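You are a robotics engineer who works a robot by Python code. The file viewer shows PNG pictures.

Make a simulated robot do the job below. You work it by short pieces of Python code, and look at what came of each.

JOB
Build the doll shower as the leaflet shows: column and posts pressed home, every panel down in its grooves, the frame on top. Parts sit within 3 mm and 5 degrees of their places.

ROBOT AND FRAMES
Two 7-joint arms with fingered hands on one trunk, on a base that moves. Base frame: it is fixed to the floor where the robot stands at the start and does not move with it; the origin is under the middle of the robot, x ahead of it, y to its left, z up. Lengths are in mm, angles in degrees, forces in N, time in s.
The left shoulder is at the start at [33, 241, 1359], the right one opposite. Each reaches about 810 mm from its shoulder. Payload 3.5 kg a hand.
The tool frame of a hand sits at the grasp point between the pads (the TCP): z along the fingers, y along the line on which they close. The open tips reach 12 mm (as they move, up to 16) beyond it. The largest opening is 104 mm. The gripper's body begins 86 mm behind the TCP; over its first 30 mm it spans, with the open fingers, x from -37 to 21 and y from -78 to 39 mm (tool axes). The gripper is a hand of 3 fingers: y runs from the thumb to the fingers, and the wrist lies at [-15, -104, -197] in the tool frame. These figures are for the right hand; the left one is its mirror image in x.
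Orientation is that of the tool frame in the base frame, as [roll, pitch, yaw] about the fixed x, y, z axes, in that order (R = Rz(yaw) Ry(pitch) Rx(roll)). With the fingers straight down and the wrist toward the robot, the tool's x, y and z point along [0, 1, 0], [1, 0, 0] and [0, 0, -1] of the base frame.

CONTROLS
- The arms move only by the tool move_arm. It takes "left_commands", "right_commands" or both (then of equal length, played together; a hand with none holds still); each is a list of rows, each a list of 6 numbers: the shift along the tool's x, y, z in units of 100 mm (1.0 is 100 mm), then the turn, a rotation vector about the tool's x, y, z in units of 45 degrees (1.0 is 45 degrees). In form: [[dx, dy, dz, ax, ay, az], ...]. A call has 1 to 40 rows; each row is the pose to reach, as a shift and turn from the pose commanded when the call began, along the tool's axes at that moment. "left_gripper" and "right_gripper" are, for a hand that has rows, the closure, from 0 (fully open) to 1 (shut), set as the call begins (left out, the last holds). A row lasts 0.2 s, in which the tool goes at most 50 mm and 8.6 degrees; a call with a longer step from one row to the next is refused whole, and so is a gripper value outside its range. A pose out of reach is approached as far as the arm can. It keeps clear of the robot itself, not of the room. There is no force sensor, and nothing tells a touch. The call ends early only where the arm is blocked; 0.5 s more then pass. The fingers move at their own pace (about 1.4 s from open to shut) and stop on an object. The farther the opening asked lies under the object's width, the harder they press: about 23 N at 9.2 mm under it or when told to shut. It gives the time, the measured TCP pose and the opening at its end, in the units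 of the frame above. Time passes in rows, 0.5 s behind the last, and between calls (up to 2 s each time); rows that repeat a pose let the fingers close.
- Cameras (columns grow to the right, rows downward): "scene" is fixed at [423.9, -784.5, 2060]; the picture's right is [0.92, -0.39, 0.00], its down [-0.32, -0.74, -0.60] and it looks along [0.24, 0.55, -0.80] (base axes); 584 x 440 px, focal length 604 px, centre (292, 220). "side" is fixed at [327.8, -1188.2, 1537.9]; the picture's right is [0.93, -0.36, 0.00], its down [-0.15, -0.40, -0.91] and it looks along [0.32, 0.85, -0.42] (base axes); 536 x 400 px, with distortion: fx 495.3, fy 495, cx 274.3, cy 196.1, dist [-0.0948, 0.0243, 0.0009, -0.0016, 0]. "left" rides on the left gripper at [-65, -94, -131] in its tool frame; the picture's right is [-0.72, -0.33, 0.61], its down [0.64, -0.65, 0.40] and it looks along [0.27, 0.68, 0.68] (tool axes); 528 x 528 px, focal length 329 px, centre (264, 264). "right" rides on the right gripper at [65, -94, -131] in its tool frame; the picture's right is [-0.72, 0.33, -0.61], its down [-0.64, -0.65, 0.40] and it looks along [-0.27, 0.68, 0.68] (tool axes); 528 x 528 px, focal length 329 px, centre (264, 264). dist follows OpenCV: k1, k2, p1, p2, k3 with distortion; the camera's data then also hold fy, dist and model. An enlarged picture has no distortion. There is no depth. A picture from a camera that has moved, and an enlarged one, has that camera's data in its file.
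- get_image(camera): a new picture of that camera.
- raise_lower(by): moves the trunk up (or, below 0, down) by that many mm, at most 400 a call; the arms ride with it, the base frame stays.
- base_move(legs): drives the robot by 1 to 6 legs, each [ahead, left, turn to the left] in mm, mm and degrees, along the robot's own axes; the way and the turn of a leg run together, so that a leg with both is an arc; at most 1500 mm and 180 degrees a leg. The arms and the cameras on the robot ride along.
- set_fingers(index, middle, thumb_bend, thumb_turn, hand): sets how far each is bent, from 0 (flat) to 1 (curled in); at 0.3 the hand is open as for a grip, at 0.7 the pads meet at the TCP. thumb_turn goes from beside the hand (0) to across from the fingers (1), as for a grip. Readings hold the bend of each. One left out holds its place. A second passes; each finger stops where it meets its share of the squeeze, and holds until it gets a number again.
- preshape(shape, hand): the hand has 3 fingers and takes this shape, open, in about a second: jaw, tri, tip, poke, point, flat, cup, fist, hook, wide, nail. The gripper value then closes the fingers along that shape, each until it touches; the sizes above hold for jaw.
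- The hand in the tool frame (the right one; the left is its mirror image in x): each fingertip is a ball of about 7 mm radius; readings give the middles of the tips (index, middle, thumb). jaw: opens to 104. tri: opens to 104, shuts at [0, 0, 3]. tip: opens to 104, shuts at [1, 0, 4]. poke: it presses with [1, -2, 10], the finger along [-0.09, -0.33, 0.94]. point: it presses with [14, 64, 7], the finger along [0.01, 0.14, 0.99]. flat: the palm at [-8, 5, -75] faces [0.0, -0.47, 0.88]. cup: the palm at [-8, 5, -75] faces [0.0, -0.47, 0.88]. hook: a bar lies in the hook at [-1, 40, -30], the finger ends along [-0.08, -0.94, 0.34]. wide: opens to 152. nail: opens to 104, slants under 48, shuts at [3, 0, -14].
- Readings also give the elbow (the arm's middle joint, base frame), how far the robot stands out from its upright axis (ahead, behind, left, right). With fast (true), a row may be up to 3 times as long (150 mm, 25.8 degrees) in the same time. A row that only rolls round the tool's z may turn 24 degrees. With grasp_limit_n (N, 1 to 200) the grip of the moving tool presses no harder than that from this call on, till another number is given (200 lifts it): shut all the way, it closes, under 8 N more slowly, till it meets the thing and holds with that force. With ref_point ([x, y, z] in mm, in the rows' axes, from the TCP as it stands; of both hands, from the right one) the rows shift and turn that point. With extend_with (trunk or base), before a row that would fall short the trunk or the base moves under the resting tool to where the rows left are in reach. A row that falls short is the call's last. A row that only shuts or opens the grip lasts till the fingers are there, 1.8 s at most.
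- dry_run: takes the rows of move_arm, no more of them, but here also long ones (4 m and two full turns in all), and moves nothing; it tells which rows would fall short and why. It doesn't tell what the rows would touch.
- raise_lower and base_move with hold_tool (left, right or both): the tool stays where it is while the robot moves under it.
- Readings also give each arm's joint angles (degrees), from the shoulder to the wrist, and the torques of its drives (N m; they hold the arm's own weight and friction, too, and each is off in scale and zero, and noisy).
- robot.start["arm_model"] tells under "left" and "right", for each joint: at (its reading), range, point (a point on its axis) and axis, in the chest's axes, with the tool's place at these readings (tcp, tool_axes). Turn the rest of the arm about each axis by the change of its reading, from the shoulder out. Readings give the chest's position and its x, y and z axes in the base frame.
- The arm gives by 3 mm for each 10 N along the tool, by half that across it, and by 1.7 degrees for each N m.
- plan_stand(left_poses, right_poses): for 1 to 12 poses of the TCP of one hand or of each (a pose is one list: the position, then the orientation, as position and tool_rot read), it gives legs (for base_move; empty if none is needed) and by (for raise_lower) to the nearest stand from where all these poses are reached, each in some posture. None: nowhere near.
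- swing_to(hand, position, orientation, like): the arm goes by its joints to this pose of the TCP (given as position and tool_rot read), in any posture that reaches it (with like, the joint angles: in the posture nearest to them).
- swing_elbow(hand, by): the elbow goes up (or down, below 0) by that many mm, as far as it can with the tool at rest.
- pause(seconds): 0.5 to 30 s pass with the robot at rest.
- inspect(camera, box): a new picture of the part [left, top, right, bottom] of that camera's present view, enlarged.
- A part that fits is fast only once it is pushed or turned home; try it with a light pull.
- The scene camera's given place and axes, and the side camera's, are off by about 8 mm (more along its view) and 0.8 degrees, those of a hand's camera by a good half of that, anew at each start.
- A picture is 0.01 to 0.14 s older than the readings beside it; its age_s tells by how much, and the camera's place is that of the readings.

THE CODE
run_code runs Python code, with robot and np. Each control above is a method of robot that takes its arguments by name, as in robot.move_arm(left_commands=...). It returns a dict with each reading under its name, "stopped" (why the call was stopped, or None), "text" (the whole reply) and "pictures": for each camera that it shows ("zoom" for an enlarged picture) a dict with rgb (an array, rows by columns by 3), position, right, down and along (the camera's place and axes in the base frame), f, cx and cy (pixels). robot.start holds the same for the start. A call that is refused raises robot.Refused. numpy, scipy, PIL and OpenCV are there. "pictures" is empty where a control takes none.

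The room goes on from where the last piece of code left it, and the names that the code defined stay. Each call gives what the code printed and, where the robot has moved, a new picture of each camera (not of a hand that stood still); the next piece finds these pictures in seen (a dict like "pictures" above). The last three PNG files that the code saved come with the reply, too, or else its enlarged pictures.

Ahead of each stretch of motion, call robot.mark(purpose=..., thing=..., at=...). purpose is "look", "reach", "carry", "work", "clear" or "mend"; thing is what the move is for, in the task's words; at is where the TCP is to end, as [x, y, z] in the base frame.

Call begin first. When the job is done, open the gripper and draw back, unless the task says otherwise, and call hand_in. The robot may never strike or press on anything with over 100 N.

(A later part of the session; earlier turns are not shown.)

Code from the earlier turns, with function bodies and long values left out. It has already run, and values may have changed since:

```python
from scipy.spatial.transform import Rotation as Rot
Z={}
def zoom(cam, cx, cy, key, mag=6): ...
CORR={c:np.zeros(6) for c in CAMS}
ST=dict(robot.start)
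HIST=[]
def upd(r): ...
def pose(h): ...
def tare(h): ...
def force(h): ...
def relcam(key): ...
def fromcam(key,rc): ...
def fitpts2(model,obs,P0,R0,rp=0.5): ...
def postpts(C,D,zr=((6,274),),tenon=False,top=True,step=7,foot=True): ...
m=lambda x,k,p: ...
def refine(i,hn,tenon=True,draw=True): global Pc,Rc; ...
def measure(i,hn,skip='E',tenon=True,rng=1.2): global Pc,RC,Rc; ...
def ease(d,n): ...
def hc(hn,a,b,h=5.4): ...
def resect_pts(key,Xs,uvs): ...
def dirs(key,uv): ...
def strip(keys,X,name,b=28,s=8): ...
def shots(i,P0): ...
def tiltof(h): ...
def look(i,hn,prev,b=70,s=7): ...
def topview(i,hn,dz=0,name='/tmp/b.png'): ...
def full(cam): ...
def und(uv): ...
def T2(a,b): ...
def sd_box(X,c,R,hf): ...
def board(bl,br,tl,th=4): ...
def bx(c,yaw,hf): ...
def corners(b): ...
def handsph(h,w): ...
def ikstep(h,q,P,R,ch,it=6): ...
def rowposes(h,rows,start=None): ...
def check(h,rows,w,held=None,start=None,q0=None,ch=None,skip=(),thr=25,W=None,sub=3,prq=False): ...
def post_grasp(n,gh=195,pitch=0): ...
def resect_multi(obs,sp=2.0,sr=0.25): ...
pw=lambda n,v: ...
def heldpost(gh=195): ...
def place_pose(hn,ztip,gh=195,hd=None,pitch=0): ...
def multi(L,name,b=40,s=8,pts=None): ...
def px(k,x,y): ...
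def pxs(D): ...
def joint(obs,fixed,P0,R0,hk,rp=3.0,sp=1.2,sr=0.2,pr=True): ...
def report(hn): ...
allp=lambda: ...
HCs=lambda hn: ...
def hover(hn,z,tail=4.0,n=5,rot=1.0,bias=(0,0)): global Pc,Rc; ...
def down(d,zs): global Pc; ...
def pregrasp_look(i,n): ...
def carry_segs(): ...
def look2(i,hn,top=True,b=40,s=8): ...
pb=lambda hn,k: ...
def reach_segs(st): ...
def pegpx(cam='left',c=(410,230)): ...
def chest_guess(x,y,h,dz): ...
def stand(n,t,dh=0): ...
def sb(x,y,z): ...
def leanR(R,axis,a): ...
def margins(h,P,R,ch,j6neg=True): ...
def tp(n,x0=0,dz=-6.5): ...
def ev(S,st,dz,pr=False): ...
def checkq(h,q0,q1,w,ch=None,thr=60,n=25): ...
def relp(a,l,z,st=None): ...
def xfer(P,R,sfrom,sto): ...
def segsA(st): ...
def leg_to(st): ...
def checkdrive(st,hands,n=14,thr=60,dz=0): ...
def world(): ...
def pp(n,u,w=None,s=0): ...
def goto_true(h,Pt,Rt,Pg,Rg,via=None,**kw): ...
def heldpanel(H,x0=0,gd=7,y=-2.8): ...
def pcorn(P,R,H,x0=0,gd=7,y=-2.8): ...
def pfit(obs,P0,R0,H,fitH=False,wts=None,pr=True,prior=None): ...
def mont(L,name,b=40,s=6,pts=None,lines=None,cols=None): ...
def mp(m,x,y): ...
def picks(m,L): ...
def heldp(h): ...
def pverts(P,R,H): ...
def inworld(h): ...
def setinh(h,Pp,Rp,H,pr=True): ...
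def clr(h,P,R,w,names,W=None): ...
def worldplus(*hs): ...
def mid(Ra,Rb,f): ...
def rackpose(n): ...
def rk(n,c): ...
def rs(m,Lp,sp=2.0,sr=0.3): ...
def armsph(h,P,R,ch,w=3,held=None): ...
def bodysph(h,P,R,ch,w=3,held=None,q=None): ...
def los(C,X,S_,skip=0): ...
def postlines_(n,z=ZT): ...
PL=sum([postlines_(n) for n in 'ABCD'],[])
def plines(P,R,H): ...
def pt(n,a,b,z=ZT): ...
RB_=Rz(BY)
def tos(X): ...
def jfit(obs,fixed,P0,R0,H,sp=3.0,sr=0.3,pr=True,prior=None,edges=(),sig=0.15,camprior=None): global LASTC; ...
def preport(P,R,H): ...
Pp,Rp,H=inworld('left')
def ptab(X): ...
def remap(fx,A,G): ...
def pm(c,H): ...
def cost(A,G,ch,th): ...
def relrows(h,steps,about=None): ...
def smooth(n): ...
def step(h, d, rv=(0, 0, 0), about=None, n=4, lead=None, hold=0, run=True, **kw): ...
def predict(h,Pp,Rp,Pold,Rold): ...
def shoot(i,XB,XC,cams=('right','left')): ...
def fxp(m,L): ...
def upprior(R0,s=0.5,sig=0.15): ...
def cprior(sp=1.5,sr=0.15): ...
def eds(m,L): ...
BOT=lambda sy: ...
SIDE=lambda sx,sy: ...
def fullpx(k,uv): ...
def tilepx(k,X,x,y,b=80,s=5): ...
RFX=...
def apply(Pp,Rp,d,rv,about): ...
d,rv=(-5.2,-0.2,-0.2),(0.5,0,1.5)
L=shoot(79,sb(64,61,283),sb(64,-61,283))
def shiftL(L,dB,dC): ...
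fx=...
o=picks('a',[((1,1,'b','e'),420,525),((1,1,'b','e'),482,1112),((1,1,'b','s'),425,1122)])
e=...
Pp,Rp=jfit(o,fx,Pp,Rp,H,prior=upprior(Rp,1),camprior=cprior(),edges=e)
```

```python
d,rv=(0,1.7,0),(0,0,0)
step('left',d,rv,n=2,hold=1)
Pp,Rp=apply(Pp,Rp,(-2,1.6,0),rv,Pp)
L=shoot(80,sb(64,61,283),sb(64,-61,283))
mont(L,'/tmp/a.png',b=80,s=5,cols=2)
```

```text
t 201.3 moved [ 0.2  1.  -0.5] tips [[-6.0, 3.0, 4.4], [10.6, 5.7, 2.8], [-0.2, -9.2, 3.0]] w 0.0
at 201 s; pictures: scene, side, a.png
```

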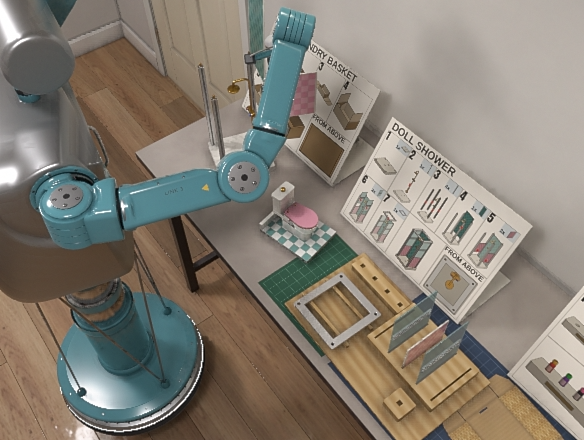

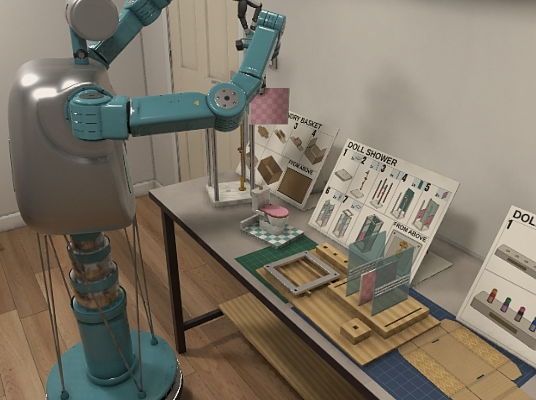

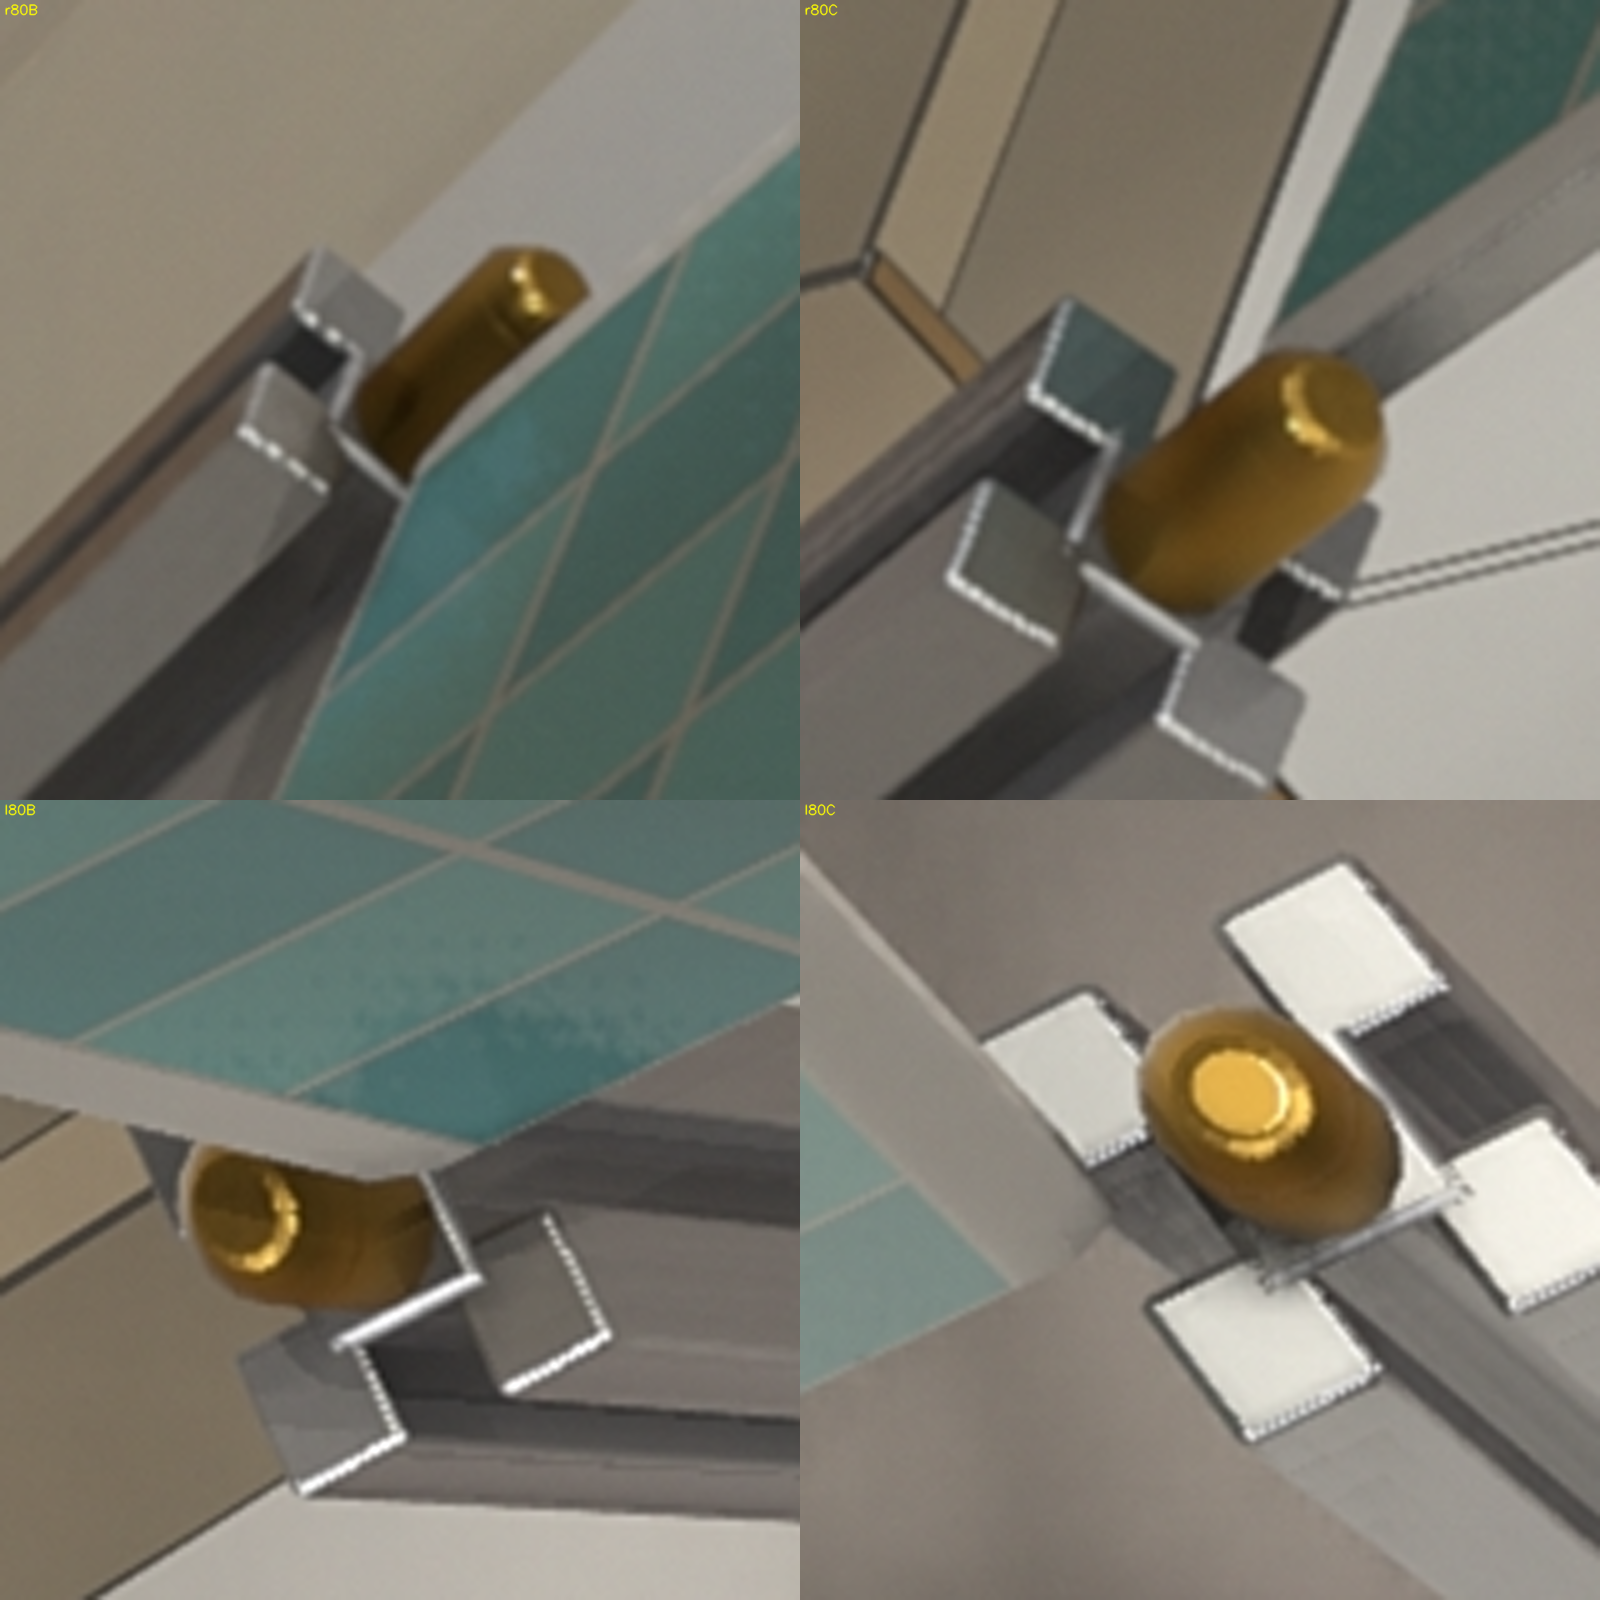

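```python
fx=fxp('a',shiftL(RFX[:5],(0,0),(0,0))+shiftL(RFX[7:],(0,0),(0,4))+[('B',-7,7,301,1496),('B',-7,-7,612,1335),('B',-7,2,407,1438),('B',-7,-2,506,1395),('B',-2,7,238,1360),('B',-2,-7,547,1210),
('C',-7,7,1247,1443),('C',-2,7,1144,1305),('C',-7,2,1383,1372),('C',-7,-2,1512,1314),('C',7,-7,1346,853),('C',7,-2,1213,923),('C',2,-7,1449,986),('C',7,2,1092,985),('C',-2,-7,1543,1110),('C',2,7,1092,1167)])
o=picks('a',[((1,1,'b','e'),418,465),((1,1,'b','s'),463,407),((1,1,'b','e'),432,1170),((1,1,'b','s'),375,1181),((-1,1,'b','s'),1103,1218),((-1,1,'b','e'),1068,1260)])
e=eds('a',[(BOT(1),275,795),(BOT(1),1406,5),(BOT(1),795,993),(BOT(1),805,1393),(SIDE(-1,-1),1595,252),(SIDE(1,1),5,1093),(SIDE(-1,-1),805,853)])
Pp,Rp=jfit(o,fx,Pp,Rp,H,prior=upprior(Rp,1),camprior=cprior(),edges=e); preport(Pp,Rp,H)
print(tos(pose('left')[0]))
```

```text
panel res [[-0.0, -0.1], [-0.2, 0.1], [-0.0, -0.1], [-0.5, 0.2], [0.4, -0.1], [-0.1, -0.2]]
fixed rms 0.22 [(28, [-1.4, 0.5])] edges [ 0.19  0.17 -0.01 -0.29  0.1  -0.1   0.09]
 cam left [-1.55  0.8  -0.06 -0.02 -0.1  -0.2 ]
 cam right [-2.42  0.19 -1.32  0.17 -0.12 -0.07]
  corner -1 bottom [ 65.56 -57.96 278.32] top [ 78.32 -66.73 555.19]
  corner 1 bottom [ 65.5   61.98 282.13] top [ 78.26  53.21 558.99]
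  up [ 2.64 -1.81] yaw 90.03
[ 77.81  -5.78 551.65]
at 201 s; pictures: none, as the robot has not moved
```

```python
Pp,Rp=jfit(o,fx[:-1],Pp,Rp,H,prior=upprior(Rp,1),camprior=cprior(),edges=e); preport(Pp,Rp,H)
def drawfit(L,name,P,R,H,b=80,s=5,cols=2):
    for k,_ in L:
        q=dict(LASTC[k]); q['cam']='fit'; Z[k+'*']=q
    CORR['fit']=np.zeros(6)
    mont([(k+'*',X) for k,X in L],name,b=b,s=s,cols=cols,lines=PL+plines(P,R,H))
try: drawfit(L,'/tmp/b.png',Pp,Rp,H)
except Exception as ex: print('ERR',repr(ex))
```

```text
panel res [[-0.0, -0.1], [-0.2, 0.1], [0.0, -0.1], [-0.5, 0.1], [0.4, -0.1], [-0.1, -0.1]]
fixed rms 0.10 [] edges [ 0.19  0.18 -0.01 -0.28  0.09 -0.09  0.07]
 cam left [-1.42  0.73  0.27 -0.03 -0.07 -0.2 ]
 cam right [-2.3   0.16 -1.42  0.19 -0.1  -0.06]
  corner -1 bottom [ 65.56 -58.04 278.28] top [ 78.03 -67.12 555.15]
  corner 1 bottom [ 65.48  61.9  282.21] top [ 77.96  52.82 559.09]
  up [ 2.58 -1.88] yaw 90.03
at 201 s; pictures: b.png
```

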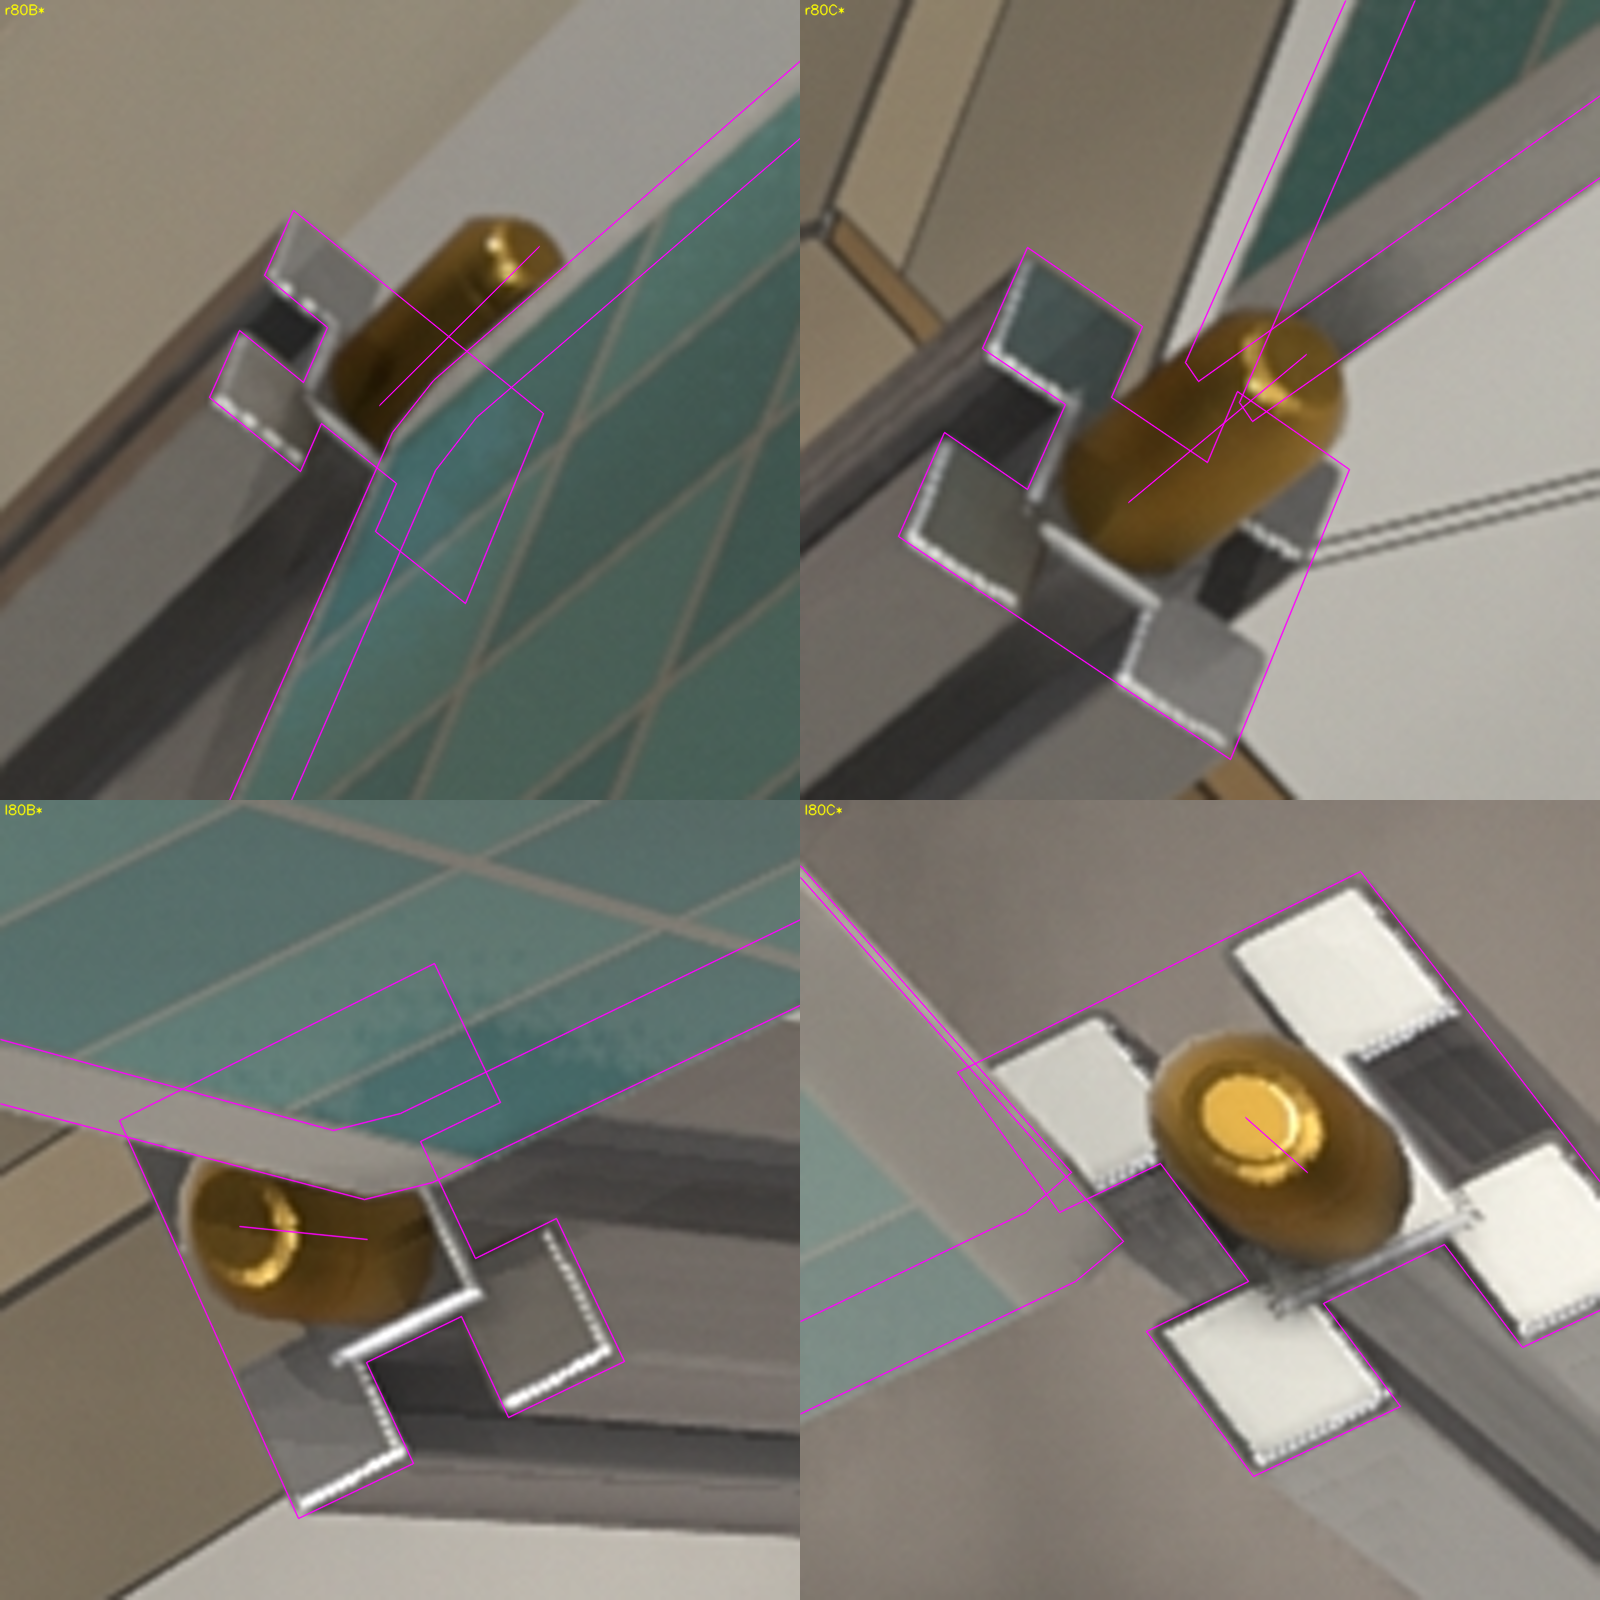

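```python
for k,uv in zip('abcd',[(218,290),(128,343),(247,425),(366,412)]): zoom('right',uv[0],uv[1],'r80'+k)
mont([('r67'+k,(264,264)) for k in 'abcd']+[('r80'+k,(264,264)) for k in 'abcd'],'/tmp/b.png',b=75,s=3,cols=4)
for h_ in HIST[-20:]: print(h_['clock'],h_['left_fingertips'],h_['left_bend'],h_['right_fingertips'],h_['right_bend'])
```

```text
169.4 [[-5.5, 3.3, 4.0], [11.2, 4.9, 3.2], [0.2, -9.7, 3.2]] [0.69, 0.71, 0.69, 1.0] [[6.1, 58.4, 3.5], [-10.5, 59.2, 4.1], [0.0, -58.7, 2.0]] [0.3, 0.3, 0.3, 0.97]
171.3 [[-5.5, 1.5, 3.8], [9.6, 6.2, 3.4], [0.4, -10.5, 2.2]] [0.7, 0.71, 0.69, 1.0] [[6.1, 58.4, 3.5], [-10.5, 59.2, 4.1], [0.0, -58.7, 2.0]] [0.3, 0.3, 0.3, 0.97]
175.8 [[-5.5, 1.5, 3.8], [10.6, 6.6, 2.3], [0.1, -10.0, 2.8]] [0.7, 0.71, 0.69, 1.0] [[6.1, 58.4, 3.5], [-10.5, 59.2, 4.1], [0.0, -58.7, 2.0]] [0.3, 0.3, 0.3, 0.97]
179.8 [[-5.9, 3.5, 3.7], [10.6, 6.6, 2.3], [-1.1, -8.9, 2.7]] [0.69, 0.71, 0.69, 1.0] [[5.6, 15.9, 3.1], [-10.7, 15.7, 3.2], [0.1, -17.0, 3.0]] [0.63, 0.63, 0.63, 1.0]
181.3 [[-5.9, 3.5, 3.7], [10.6, 6.6, 2.3], [-1.1, -8.9, 2.7]] [0.69, 0.71, 0.69, 1.0] [[5.6, 15.9, 3.1], [-10.7, 15.7, 3.2], [0.1, -17.0, 3.0]] [0.63, 0.63, 0.63, 1.0]
182.7 [[-5.9, 3.5, 3.7], [9.7, 5.7, 2.5], [-1.1, -8.9, 2.7]] [0.69, 0.71, 0.69, 1.0] [[6.5, 4.8, 4.4], [-10.3, 7.3, 4.3], [0.0, -9.5, 2.8]] [0.71, 0.7, 0.68, 1.0]
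187.0 [[-5.9, 3.5, 3.7], [9.7, 5.7, 2.5], [-1.1, -8.9, 2.7]] [0.68, 0.71, 0.69, 1.0] [[6.7, 4.7, 4.0], [-11.3, 6.0, 3.6], [0.1, -8.6, 1.9]] [0.71, 0.7, 0.68, 1.0]
190.6 [[-5.7, 4.3, 4.4], [10.1, 5.8, 1.6], [-1.1, -8.9, 2.7]] [0.68, 0.71, 0.69, 1.0] [[6.7, 4.7, 4.0], [-11.3, 6.0, 3.6], [0.1, -8.6, 1.9]] [0.71, 0.7, 0.68, 1.0]
192.2 [[-5.7, 4.3, 4.4], [10.7, 6.9, 3.7], [-1.1, -8.9, 2.7]] [0.68, 0.71, 0.69, 1.0] [[6.7, 4.7, 4.0], [-11.3, 6.0, 3.6], [0.1, -8.6, 1.9]] [0.71, 0.7, 0.68, 1.0]
193.8 [[-5.7, 4.3, 4.4], [10.7, 6.9, 3.7], [-1.1, -8.9, 2.7]] [0.68, 0.71, 0.69, 1.0] [[5.5, 5.0, 3.4], [-11.3, 6.0, 3.6], [0.8, -8.2, 1.9]] [0.7, 0.7, 0.68, 1.0]
194.6 [[-5.7, 4.3, 4.4], [10.7, 6.9, 3.7], [-1.1, -8.9, 2.7]] [0.68, 0.71, 0.69, 1.0] [[5.5, 5.0, 3.4], [-11.3, 6.0, 3.6], [0.8, -8.2, 1.9]] [0.7, 0.71, 0.68, 1.0]
195.7 [[-5.7, 4.3, 4.4], [10.7, 6.9, 3.7], [-1.1, -8.9, 2.7]] [0.68, 0.71, 0.69, 1.0] [[5.5, 5.0, 3.4], [-11.3, 6.0, 3.6], [0.8, -8.2, 1.9]] [0.7, 0.71, 0.68, 1.0]
196.4 [[-5.7, 4.3, 4.4], [10.7, 6.9, 3.7], [-1.1, -8.9, 2.7]] [0.68, 0.71, 0.69, 1.0] [[5.5, 5.0, 3.4], [-11.3, 6.0, 3.6], [0.8, -8.2, 1.9]] [0.7, 0.71, 0.68, 1.0]
196.9 [[-5.7, 4.3, 4.4], [10.7, 6.9, 3.7], [-1.1, -8.9, 2.7]] [0.68, 0.71, 0.69, 1.0] [[5.5, 5.0, 3.4], [-11.3, 6.0, 3.6], [0.8, -8.2, 1.9]] [0.7, 0.7, 0.68, 1.0]
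197.4 [[-5.7, 4.3, 4.4], [10.7, 6.9, 3.7], [-1.1, -8.9, 2.7]] [0.68, 0.71, 0.69, 1.0] [[5.5, 5.0, 3.4], [-11.3, 6.0, 3.6], [-0.2, -8.1, 1.7]] [0.7, 0.7, 0.68, 1.0]
197.9 [[-5.7, 4.3, 4.4], [10.7, 6.9, 3.7], [-1.1, -8.9, 2.7]] [0.68, 0.71, 0.69, 1.0] [[5.5, 5.0, 3.4], [-11.3, 6.0, 3.6], [-0.2, -8.1, 1.7]] [0.7, 0.7, 0.68, 1.0]
198.6 [[-6.0, 3.0, 4.4], [10.2, 6.2, 1.9], [-1.1, -8.9, 2.7]] [0.68, 0.71, 0.69, 1.0] [[5.5, 5.0, 3.4], [-11.3, 6.0, 3.6], [-0.2, -8.1, 1.7]] [0.7, 0.7, 0.68, 1.0]
199.4 [[-6.0, 3.0, 4.4], [9.8, 5.4, 3.1], [-1.1, -8.9, 2.7]] [0.68, 0.71, 0.69, 1.0] [[5.5, 5.0, 3.4], [-11.3, 6.0, 3.6], [-0.2, -8.1, 1.7]] [0.7, 0.7, 0.68, 1.0]
200.5 [[-6.0, 3.0, 4.4], [10.2, 6.1, 1.6], [-0.2, -9.2, 3.0]] [0.68, 0.71, 0.69, 1.0] [[5.5, 5.0, 3.4], [-10.3, 6.9, 3.2], [-0.2, -8.1, 1.7]] [0.7, 0.7, 0.68, 1.0]
201.3 [[-6.0, 3.0, 4.4], [10.6, 5.7, 2.8], [-0.2, -9.2, 3.0]] [0.68, 0.71, 0.69, 1.0] [[5.5, 5.0, 3.4], [-10.3, 6.9, 3.2], [-0.2, -8.1, 1.7]] [0.7, 0.7, 0.68, 1.0]
at 201 s; pictures: b.png
```

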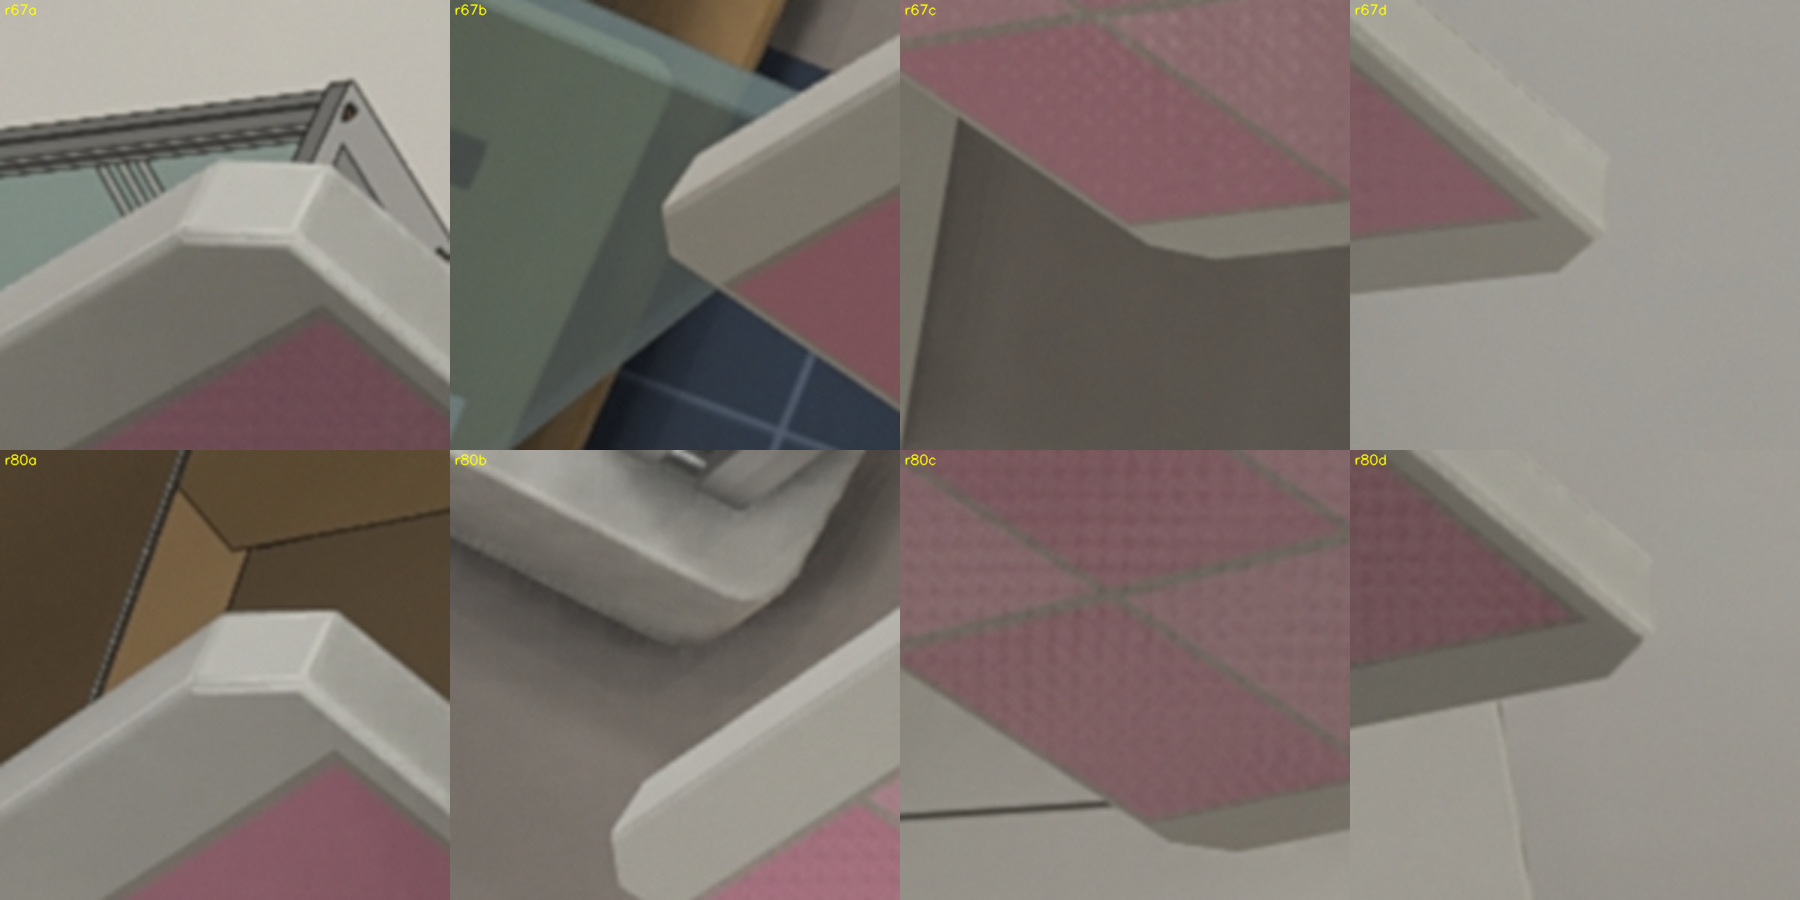

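```python
def seq(h,L,about,**kw):
    st=[(RB_@np.array(d,float),RB_@np.array(rv,float)) for d,rv in L]; rows=relrows(h,st,about); P0=pose(h)[0]
    r=robot.move_arm(**{h+'_commands':rows},**kw); upd(r)
    print('t',ST['clock'],'moved',np.round(RB_.T@(pose(h)[0]-P0),1),'now',np.round(tos(pose(h)[0]),1),'tips',ST[h+'_fingertips'])
Cc=Pp+Rp@np.array([-60,0,0.])
robot.mark(purpose='carry',thing='green back panel',at=[float(v) for v in np.round(sb(64,0,269))])
tare('left')
seq('left',[((0,0,-0.1),(0,0,-1.2)),((0,0,-0.4),(0,0,-2.6)),((0,-1.5,-0.9),(0,0,-3.5)),((0,-4,-1.1),(0,0,-3.5)),((-0.5,-6,-1.2),(0,0,-3.5)),((-1.5,-6,-1.2),(0,0,-3.5)),((-2.7,-6,-1.2),(0,0,-3.5)),((-3.9,-6,-1.2),(0,0,-3.5)),((-5,-6,-1.2),(0,0,-3.5))],Cc)
force('left')
L=shoot(81,sb(66,61,283),sb(64,-61,283))
mont(L,'/tmp/a.png',b=80,s=5,cols=2)
```

```text
t 203.5 moved [-2.4 -6.5  0.6] now [ 75.4 -12.2 552.2] tips [[-6.0, 3.0, 4.4], [9.8, 5.0, 2.1], [-0.2, -9.2, 3.0]]
  force on the world ~ [-1.  -0.5 -3.3] res [ 0.1  1.  -0.2  0.3  0.1  0.1  0.1]
at 204 s; pictures: scene, left, side, a.png
```

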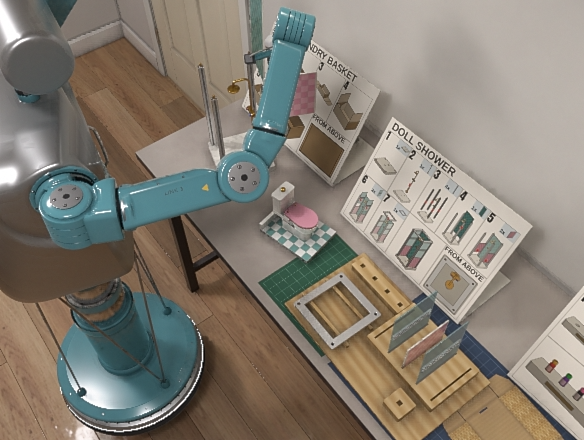

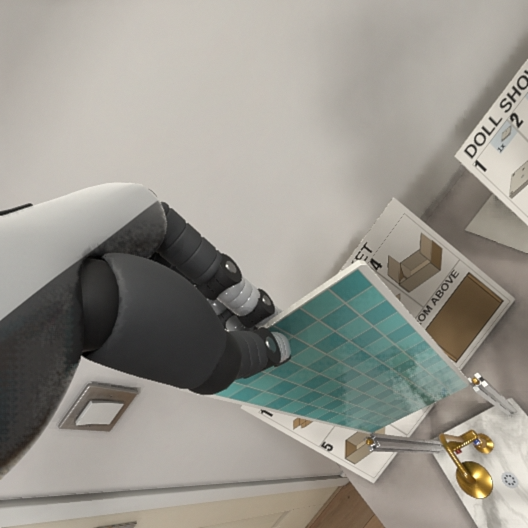

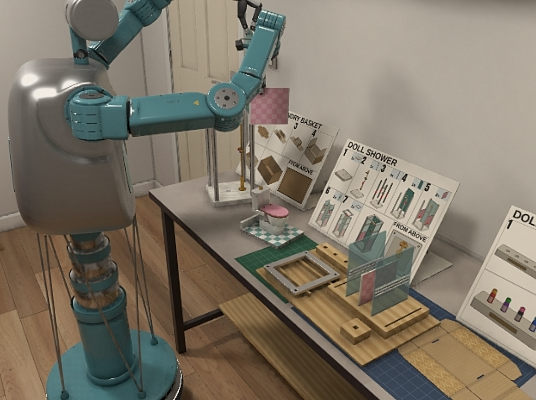

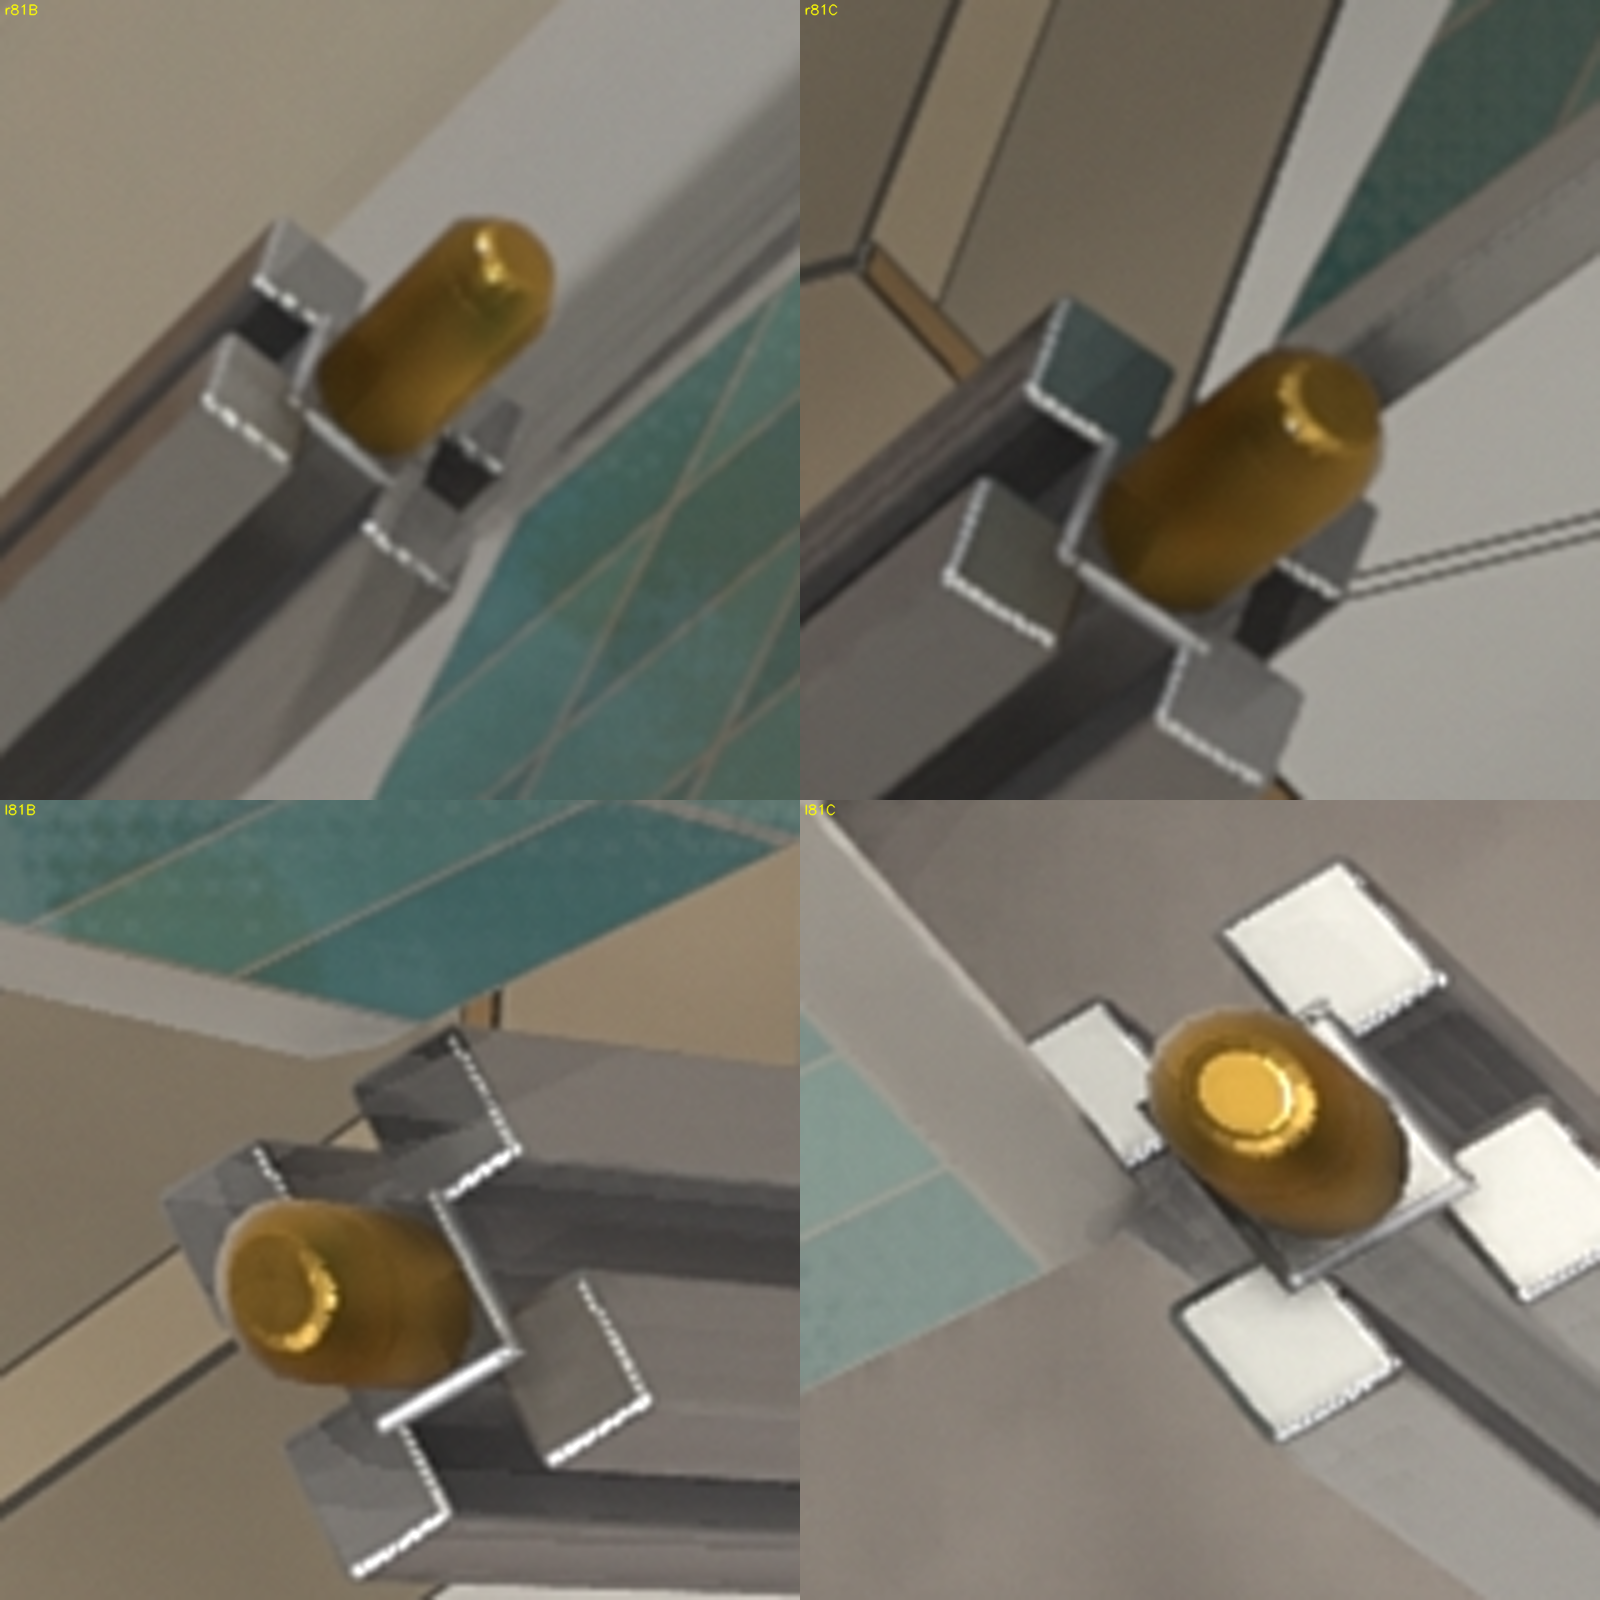

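```python
fx=fxp('a',shiftL(RFX[:7],(-37,-30),(0,0))+shiftL(RFX[7:],(0,0),(-3,3))+[('B',-7,7,355,1580),('B',-7,-7,653,1402),('B',-7,2,453,1514),('B',-7,-2,551,1468),('B',-2,7,284,1445),('B',-2,-7,582,1274),('B',7,7,160,1196),('B',2,-7,523,1152),('B',7,-7,453,1025),
('C',-7,7,1278,1445),('C',-2,7,1168,1312),('C',-7,2,1402,1366),('C',-7,-2,1523,1305),('C',7,-7,1342,853),('C',7,-2,1215,932),('C',2,-7,1448,980),('C',7,2,1100,998),('C',-2,-7,1540,1097)])
o=picks('a',[((1,1,'b','e'),375,1047),((1,1,'b','s'),315,1058),((-1,1,'b','s'),1135,1205),((-1,1,'b','e'),1098,1247)])
e=eds('a',[(BOT(1),372,795),(BOT(1),515,517),(BOT(1),1447,5),(BOT(1),1280,335),(BOT(1),795,845),(BOT(1),805,1392),(SIDE(-1,-1),1595,255),(SIDE(-1,-1),1385,408),(SIDE(1,1),5,987),(SIDE(-1,-1),823,805)])
Pp0,Rp0=apply(Pp,Rp,(0,0,0),(1,0,-3.5),Cc)
Pp,Rp=jfit(o,fx,Pp0,Rp0,H,prior=upprior(Rp0,1),camprior=cprior(),edges=e); preport(Pp,Rp,H)
zoom('left',361,262,'l81t'); zoom('right',480,30,'r81e')
mont([('l81t',(264,264))],'/tmp/c.png',b=100,s=3); mont([('r81e',(264,264))],'/tmp/b.png',b=264,s=2)
```

```text
panel res [[0.0, -0.1], [-0.3, 0.2], [0.3, -0.0], [-0.1, -0.1]]
fixed rms 0.10 [] edges [ 0.14  0.03  0.05  0.25 -0.13 -0.15 -0.11 -0.17  0.01  0.21]
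 cam left [-0.74  1.99 -1.09 -0.14 -0.06 -0.25]
 cam right [-1.72  0.51 -1.58  0.18 -0.01 -0.06]
  corner -1 bottom [ 66.08 -58.67 277.77] top [ 71.33 -72.42 554.68]
  corner 1 bottom [ 72.12  61.04 283.6 ] top [ 77.37  47.29 560.51]
  up [ 1.09 -2.84] yaw 87.11
at 204 s; pictures: c.png, b.png
```

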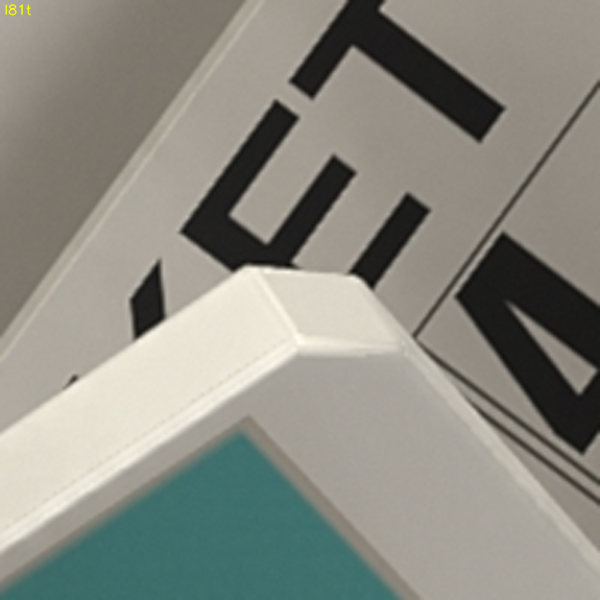

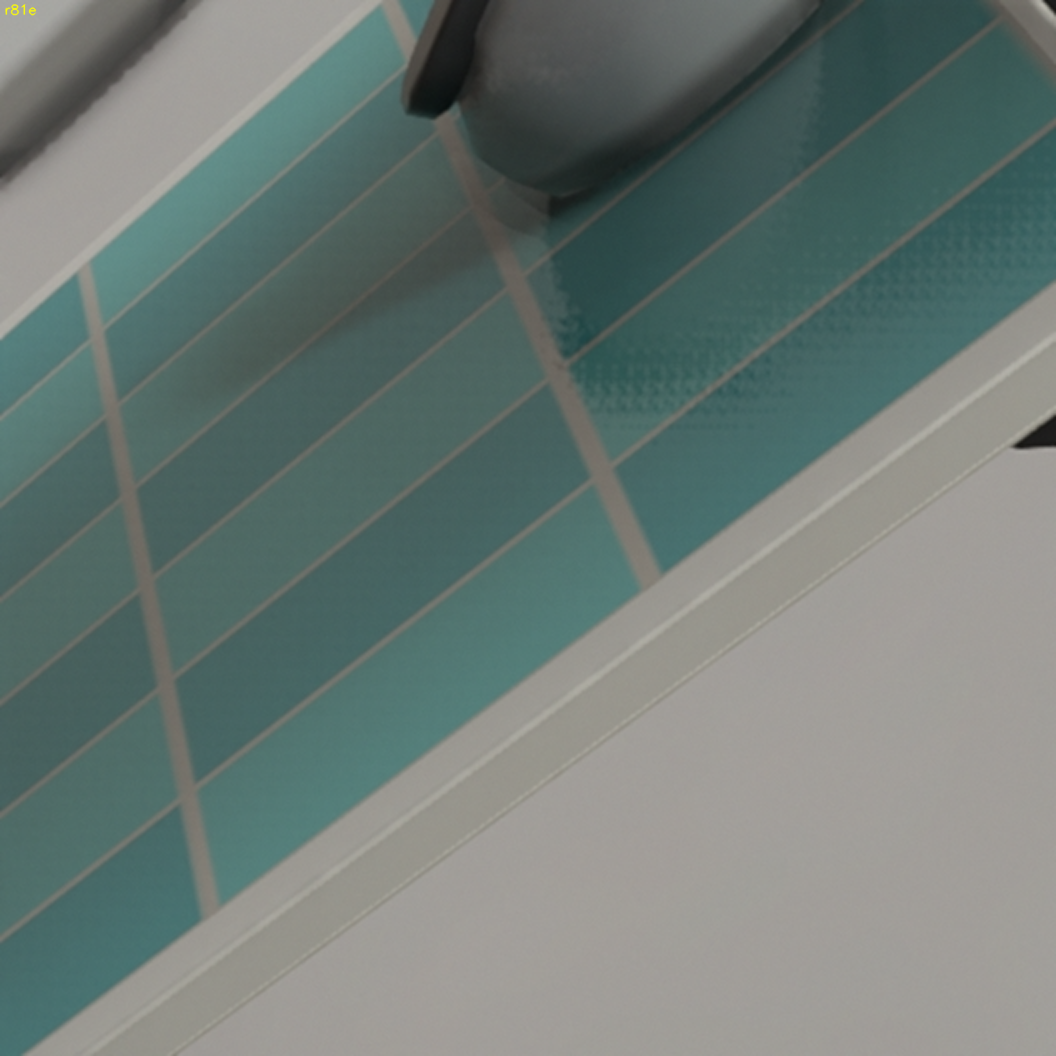

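```python
Cc=Pp+Rp@np.array([-60,0,0.])
seq('left',[((2.5,2.5,0.3),(0.2,0,0)),((5.5,6,1.2),(0.5,0,0)),((7,9,2.8),(0.8,0,0)),((7,11.5,3.0),(1.0,0,0)),((7,12.5,2.6),(1.1,0,0)),((7,12.5,2.4),(1.1,0,0))],Cc)
L=shoot(82,sb(68,64,283),sb(65,-59,283))
mont(L,'/tmp/a.png',b=80,s=5,cols=2)
```

```text
t 204.8 moved [6.9 6.5 2.2] now [ 82.3  -5.8 554.4] tips [[-6.0, 3.0, 4.4], [9.8, 5.0, 2.1], [-0.7, -8.8, 3.3]]
at 205 s; pictures: scene, left, side, a.png
```

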